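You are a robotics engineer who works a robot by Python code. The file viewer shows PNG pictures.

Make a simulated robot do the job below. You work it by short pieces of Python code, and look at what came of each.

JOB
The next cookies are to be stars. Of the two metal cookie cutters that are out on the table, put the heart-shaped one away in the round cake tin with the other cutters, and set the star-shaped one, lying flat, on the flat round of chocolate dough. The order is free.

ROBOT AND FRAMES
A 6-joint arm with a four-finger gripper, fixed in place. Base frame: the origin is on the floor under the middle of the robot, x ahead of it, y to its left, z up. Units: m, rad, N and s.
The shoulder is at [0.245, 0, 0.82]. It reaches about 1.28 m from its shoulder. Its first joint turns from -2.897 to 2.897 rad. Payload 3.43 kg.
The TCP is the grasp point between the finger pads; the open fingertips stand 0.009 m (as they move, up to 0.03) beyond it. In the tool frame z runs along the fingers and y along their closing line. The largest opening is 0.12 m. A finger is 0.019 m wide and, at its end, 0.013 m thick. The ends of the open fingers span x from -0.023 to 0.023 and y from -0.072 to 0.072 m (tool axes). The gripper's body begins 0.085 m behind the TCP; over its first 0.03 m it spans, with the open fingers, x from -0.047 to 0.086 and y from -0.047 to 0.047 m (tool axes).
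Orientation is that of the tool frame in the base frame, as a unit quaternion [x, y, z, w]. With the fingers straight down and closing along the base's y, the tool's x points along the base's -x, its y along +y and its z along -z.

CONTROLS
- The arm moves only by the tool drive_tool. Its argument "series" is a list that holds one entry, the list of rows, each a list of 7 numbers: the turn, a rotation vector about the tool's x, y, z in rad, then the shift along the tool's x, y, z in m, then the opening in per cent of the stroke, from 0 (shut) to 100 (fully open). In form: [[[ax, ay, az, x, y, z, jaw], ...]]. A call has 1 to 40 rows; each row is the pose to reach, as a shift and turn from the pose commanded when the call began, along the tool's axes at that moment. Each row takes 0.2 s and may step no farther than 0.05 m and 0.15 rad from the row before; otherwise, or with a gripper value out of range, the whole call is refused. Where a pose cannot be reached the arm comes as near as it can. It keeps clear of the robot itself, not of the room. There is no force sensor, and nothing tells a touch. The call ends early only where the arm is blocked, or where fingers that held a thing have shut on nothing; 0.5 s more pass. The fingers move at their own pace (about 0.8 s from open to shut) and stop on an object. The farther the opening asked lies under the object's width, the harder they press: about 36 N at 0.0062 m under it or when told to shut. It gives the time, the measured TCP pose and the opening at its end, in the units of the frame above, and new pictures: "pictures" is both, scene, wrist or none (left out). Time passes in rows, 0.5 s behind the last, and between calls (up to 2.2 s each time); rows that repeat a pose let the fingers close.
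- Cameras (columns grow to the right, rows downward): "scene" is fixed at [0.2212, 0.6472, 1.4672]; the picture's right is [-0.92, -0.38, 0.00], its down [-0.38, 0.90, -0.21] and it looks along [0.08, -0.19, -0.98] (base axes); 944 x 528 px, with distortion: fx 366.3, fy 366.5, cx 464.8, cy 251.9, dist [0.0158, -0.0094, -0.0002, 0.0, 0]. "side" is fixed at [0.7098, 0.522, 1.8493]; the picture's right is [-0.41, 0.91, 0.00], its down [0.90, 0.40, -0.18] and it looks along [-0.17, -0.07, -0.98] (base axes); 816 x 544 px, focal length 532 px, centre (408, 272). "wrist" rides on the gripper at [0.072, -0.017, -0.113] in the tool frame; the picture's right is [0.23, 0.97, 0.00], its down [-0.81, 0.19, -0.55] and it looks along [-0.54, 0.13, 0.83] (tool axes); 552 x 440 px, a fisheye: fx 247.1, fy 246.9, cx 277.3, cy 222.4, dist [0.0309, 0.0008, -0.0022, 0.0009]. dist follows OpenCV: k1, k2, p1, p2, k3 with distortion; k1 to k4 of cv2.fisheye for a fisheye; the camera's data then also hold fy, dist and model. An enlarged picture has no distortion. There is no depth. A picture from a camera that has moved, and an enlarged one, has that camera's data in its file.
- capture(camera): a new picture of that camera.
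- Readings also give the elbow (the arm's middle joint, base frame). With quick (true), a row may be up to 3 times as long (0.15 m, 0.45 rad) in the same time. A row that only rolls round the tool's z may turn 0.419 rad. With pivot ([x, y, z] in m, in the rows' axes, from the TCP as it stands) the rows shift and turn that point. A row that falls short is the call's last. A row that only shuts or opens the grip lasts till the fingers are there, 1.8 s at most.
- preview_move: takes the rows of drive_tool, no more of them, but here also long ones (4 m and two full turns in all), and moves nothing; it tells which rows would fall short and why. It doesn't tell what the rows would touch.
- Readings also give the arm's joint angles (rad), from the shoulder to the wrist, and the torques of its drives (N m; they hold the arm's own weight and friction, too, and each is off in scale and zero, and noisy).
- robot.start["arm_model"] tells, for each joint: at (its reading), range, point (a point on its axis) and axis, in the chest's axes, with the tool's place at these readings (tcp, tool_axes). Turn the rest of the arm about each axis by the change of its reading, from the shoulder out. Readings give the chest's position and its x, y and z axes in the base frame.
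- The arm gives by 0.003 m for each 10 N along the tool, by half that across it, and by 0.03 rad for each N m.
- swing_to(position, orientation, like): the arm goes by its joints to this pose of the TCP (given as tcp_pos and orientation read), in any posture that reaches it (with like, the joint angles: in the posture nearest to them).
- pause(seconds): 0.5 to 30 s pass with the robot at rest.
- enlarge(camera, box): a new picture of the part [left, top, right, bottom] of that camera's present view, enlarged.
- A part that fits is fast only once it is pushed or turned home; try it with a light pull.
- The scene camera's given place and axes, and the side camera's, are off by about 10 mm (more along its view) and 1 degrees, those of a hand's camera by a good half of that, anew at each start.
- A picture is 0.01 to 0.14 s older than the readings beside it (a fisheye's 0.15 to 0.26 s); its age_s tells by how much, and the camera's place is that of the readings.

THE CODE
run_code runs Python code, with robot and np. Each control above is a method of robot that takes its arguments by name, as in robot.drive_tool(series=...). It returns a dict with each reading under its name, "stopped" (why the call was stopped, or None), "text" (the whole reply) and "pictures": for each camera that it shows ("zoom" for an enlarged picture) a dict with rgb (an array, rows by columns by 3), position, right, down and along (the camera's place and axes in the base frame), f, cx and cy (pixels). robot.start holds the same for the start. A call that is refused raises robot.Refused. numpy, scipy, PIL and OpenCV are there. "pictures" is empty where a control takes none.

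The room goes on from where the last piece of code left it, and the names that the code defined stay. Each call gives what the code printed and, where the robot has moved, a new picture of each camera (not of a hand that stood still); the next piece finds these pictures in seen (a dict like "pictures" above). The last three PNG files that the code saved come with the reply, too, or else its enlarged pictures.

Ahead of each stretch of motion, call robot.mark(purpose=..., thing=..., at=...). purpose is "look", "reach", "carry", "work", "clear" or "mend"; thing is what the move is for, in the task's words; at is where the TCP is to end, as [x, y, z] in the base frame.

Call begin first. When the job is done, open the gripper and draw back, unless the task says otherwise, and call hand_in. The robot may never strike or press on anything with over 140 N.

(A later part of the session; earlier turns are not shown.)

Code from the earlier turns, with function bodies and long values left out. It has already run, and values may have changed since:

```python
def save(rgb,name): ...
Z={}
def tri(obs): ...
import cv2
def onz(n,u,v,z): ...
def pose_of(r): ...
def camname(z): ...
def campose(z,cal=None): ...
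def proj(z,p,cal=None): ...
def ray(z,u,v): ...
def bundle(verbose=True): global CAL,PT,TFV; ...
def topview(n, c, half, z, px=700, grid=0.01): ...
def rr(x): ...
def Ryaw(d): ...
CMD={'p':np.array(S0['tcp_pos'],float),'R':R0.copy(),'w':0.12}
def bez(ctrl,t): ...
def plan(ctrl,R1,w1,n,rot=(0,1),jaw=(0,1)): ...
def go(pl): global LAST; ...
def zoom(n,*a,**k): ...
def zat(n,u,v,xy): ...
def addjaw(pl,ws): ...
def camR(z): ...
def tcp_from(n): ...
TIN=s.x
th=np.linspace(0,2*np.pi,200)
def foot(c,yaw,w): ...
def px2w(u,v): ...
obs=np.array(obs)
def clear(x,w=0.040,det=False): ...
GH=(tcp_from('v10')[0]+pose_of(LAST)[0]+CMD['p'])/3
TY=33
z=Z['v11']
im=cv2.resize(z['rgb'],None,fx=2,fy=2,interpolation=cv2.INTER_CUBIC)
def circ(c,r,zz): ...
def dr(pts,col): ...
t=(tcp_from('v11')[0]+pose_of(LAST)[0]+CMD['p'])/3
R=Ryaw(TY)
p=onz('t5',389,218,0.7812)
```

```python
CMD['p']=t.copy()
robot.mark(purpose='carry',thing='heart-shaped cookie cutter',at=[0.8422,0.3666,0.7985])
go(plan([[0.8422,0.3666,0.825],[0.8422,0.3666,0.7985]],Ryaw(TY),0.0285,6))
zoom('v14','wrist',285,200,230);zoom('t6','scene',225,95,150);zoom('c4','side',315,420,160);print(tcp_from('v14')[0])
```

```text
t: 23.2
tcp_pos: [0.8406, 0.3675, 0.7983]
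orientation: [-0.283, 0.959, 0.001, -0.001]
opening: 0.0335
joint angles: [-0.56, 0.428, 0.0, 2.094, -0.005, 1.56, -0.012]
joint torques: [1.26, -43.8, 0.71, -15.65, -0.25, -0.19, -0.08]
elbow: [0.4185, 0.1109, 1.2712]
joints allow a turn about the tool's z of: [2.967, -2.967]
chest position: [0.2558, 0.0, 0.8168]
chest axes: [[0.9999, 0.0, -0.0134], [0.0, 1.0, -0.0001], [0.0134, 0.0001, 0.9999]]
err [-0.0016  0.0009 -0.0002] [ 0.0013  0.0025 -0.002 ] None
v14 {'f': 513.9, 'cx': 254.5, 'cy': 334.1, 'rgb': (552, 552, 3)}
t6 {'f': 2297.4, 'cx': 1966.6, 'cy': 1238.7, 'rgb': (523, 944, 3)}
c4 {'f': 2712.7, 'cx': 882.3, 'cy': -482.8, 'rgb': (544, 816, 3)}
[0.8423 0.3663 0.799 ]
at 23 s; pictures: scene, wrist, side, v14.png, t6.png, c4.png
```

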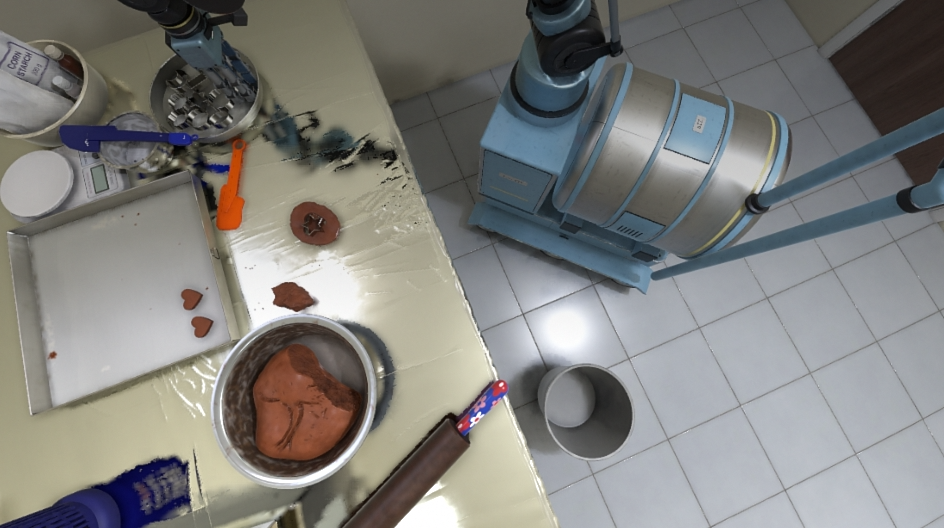

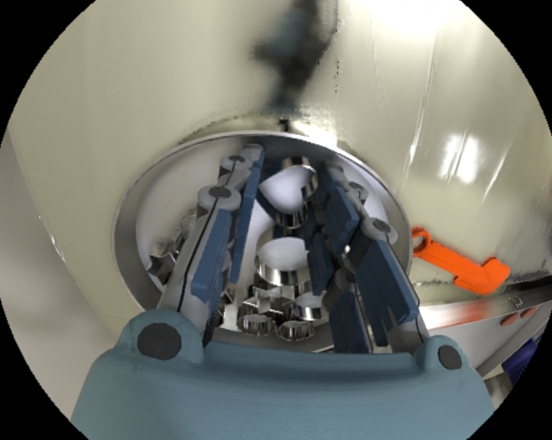

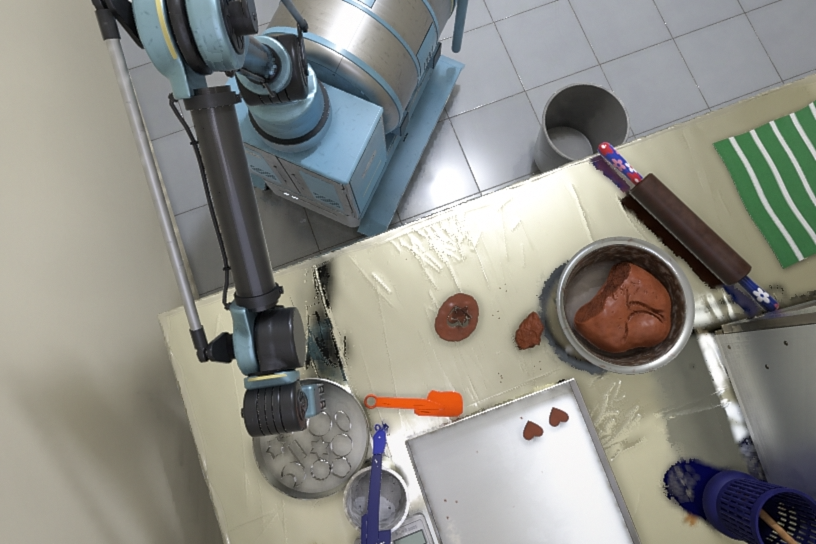

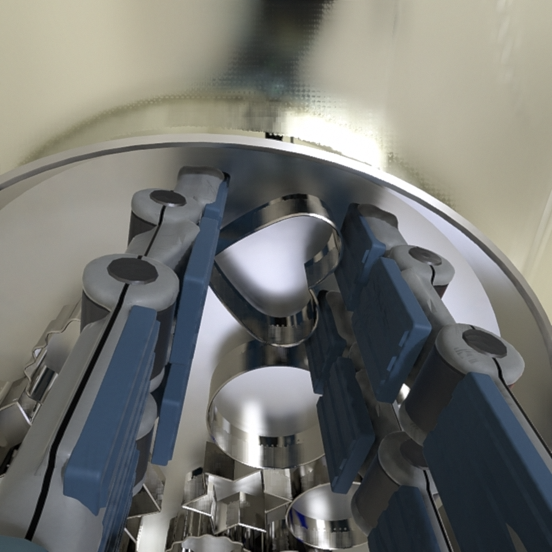

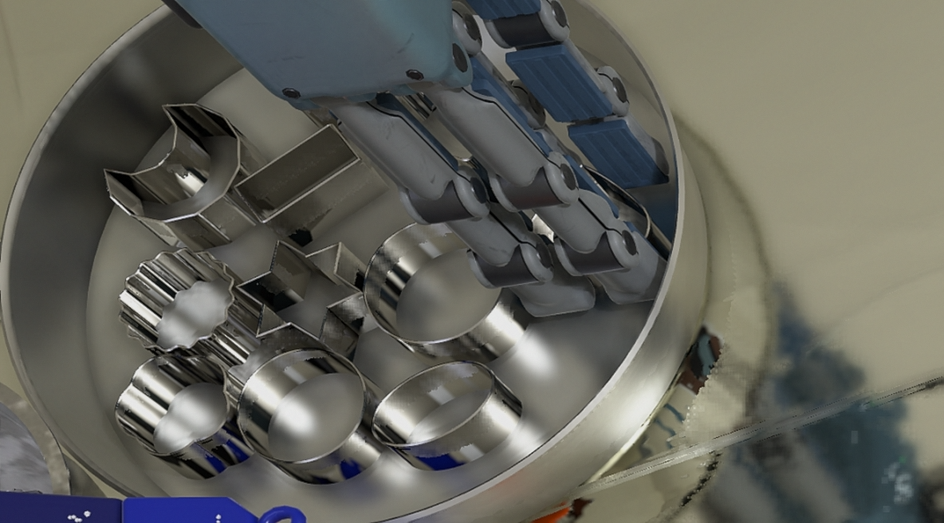

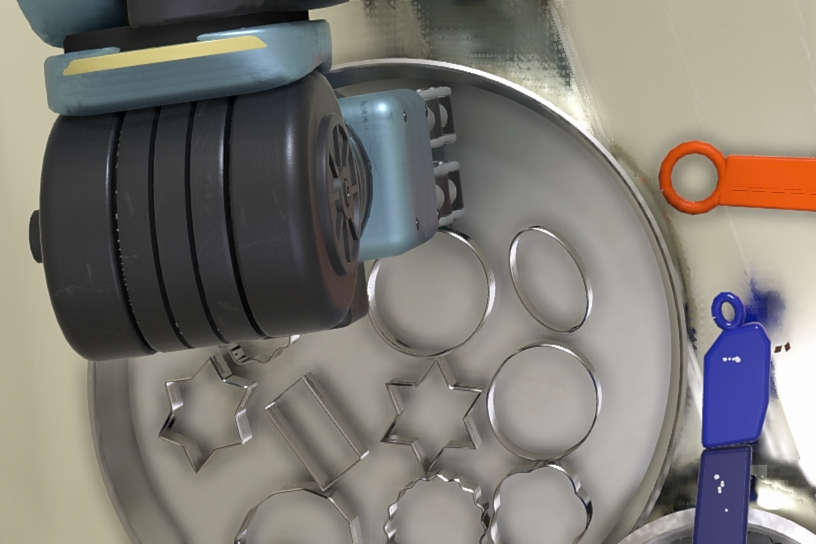

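```python
p=CMD['p'].copy();e=[0.79,0.335,0.98]
robot.mark(purpose='clear',thing='heart-shaped cookie cutter',at=e)
rows0=[[0,0,0,0,0,0,0.0415/0.12*100]]
CMD['w']=0.0415
rows,end=plan([p+[0,0,0.09],p+[0,0,0.15],e],Ryaw(TY),0.12,10,jaw=(0.5,1))
print(np.round(rows,4))
go((rows0+rows,end))
zoom('v15','wrist',280,170,130);zoom('t7','scene',215,95,200);zoom('d7','side',457,318,100)
```

```text
[[  0.       0.       0.       0.       0.      -0.0057  34.5833]
 [  0.       0.       0.       0.       0.      -0.0211  34.5833]
 [  0.       0.       0.       0.0003   0.      -0.0439  34.5833]
 [  0.       0.       0.       0.0015   0.      -0.0715  34.5833]
 [  0.       0.       0.       0.0052   0.0002  -0.1014  34.5833]
 [  0.       0.       0.       0.0133   0.0004  -0.1303  47.6667]
 [  0.       0.       0.       0.027    0.0009  -0.1542  60.75  ]
 [  0.       0.       0.       0.0432   0.0014  -0.1702  73.8333]
 [  0.       0.       0.       0.056    0.0018  -0.1788  86.9167]
 [  0.       0.       0.       0.061    0.0019  -0.1815 100.    ]]
t: 26.0
tcp_pos: [0.7896, 0.3344, 0.9799]
orientation: [-0.282, 0.959, 0.002, -0.001]
opening: 0.12
joint angles: [-0.564, 0.182, 0.0, 1.745, -0.003, 1.559, -0.009]
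joint torques: [-0.04, -33.51, 0.31, -17.57, -0.15, -0.07, -0.04]
elbow: [0.3209, 0.0474, 1.3082]
joints allow a turn about the tool's z of: [2.967, -2.967]
chest position: [0.2558, 0.0, 0.8169]
chest axes: [[0.9999, 0.0, -0.0133], [0.0, 1.0, 0.0], [0.0133, 0.0, 0.9999]]
err [-0.0004 -0.0006 -0.0001] [ 0.0033  0.0031 -0.004 ] None
v15 {'f': 970.1, 'cx': 263.8, 'cy': 498.8, 'rgb': (552, 552, 3)}
t7 {'f': 1721.3, 'cx': 1639.1, 'cy': 993.6, 'rgb': (523, 944, 3)}
d7 {'f': 4340.4, 'cx': 8.2, 'cy': -103.4, 'rgb': (544, 816, 3)}
at 26 s; pictures: scene, wrist, side, v15.png, t7.png, d7.png
```

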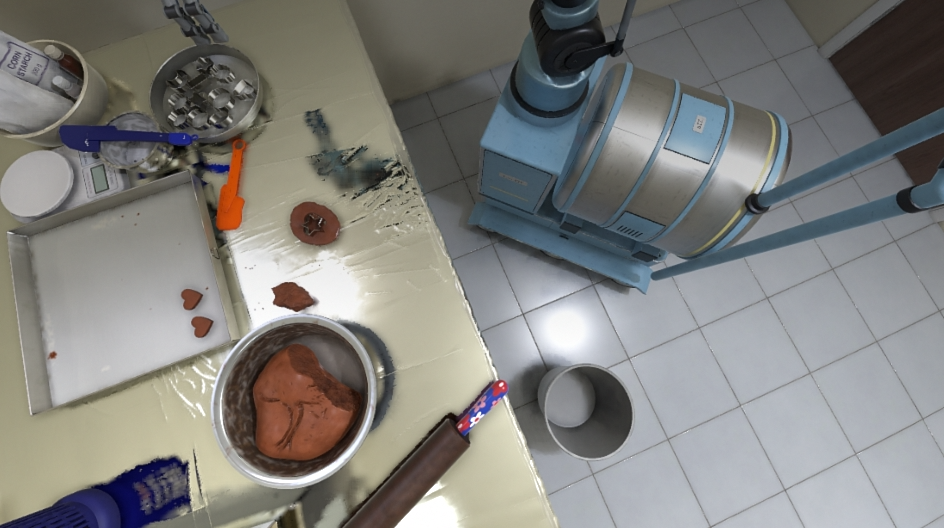

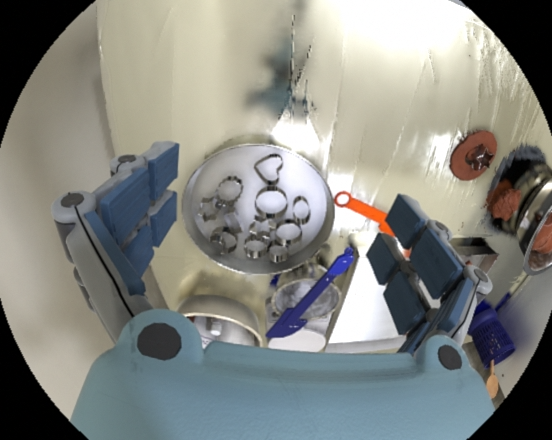

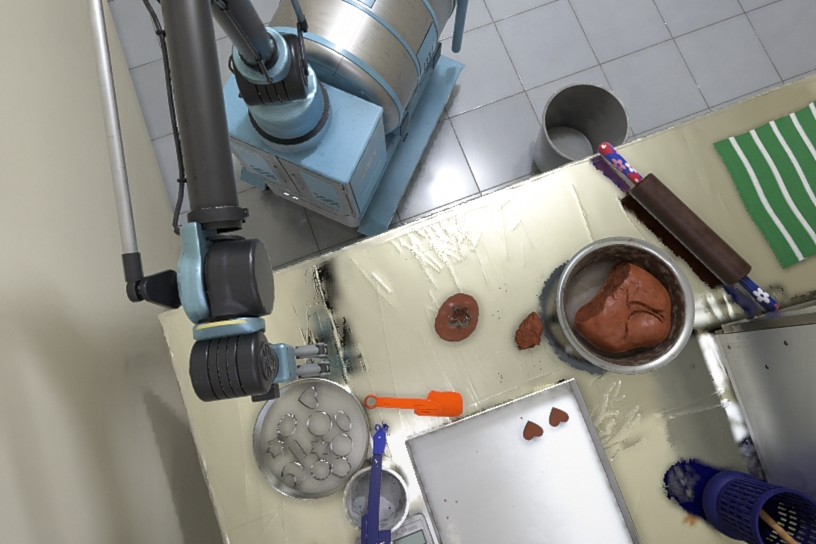

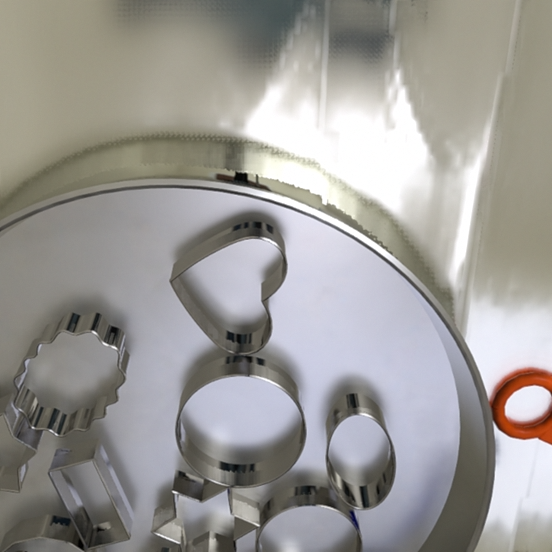

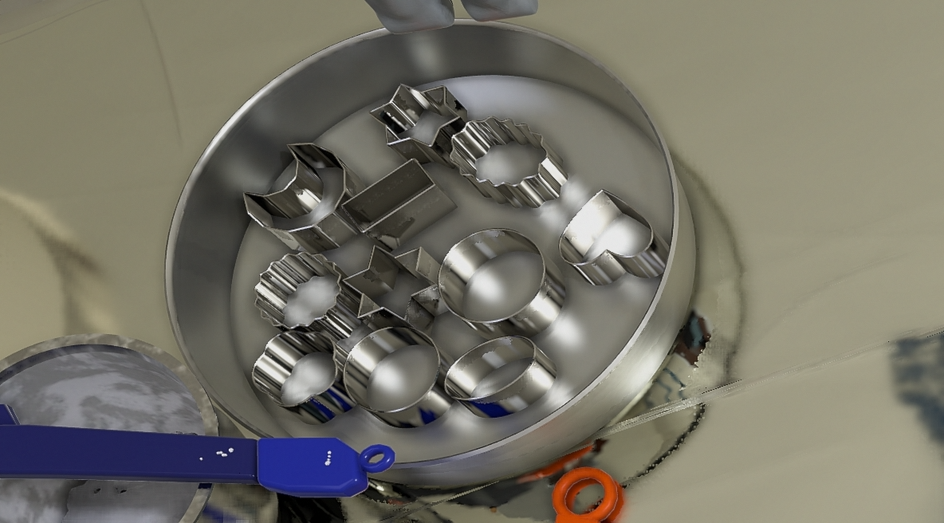

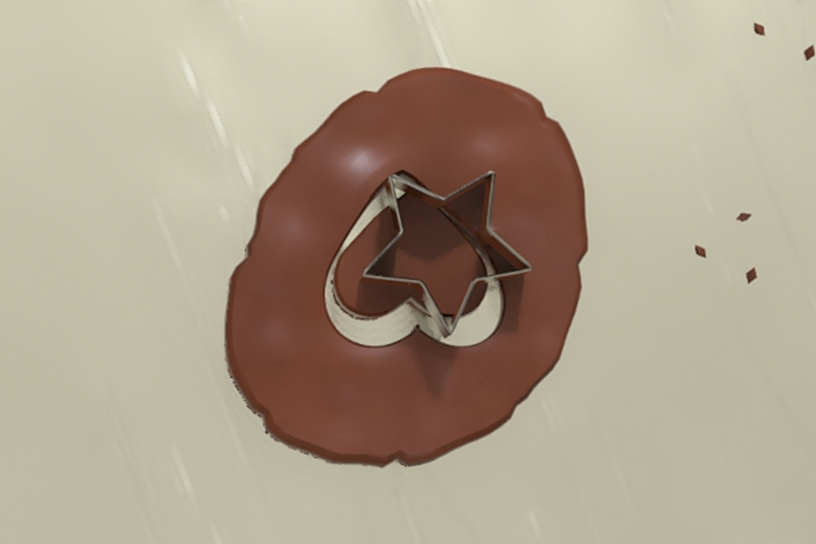

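```python
zoom('d8','scene',315,224,120)
Q=np.array([tri([('d8',*a),('d7',*b)])[0] for a,b in[((430,187),(363,276)),((526,213),(391,176)),((523,312),(494,171)),((425,347),(531,269)),((364,272),(450,334))]])
print(Q);n=np.linalg.svd(Q-Q.mean(0))[2][2];print('tilt',np.degrees(np.arccos(abs(n[2]))))
```

```text
d8 {'f': 2854.2, 'cx': 1635.0, 'cy': 478.2, 'rgb': (523, 944, 3)}
[[0.5807 0.5619 0.7831]
 [0.5551 0.5586 0.7832]
 [0.5436 0.5816 0.7837]
 [0.5622 0.5993 0.7834]
 [0.5852 0.5877 0.7835]]
tilt 0.5702505841667315
at 26 s; pictures: d8.png
```

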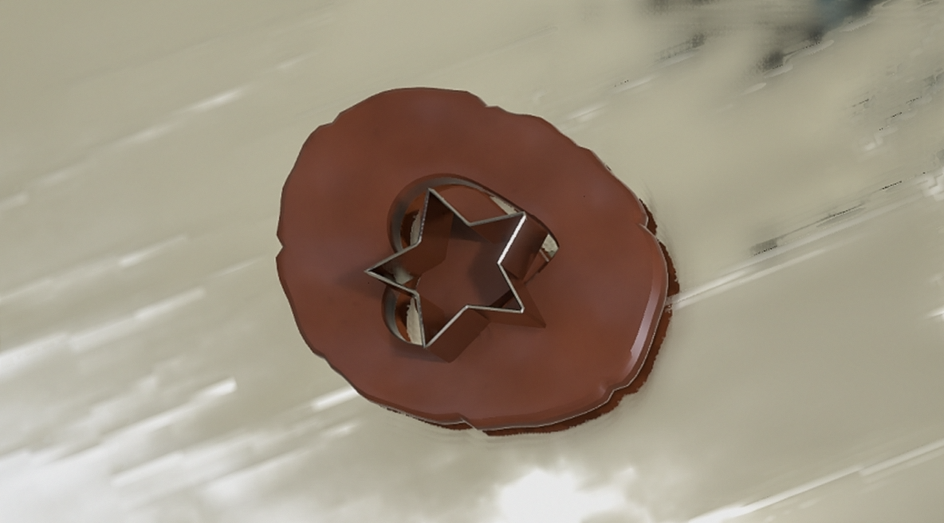

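Request:
hand_in()

```text
Handed in.
```

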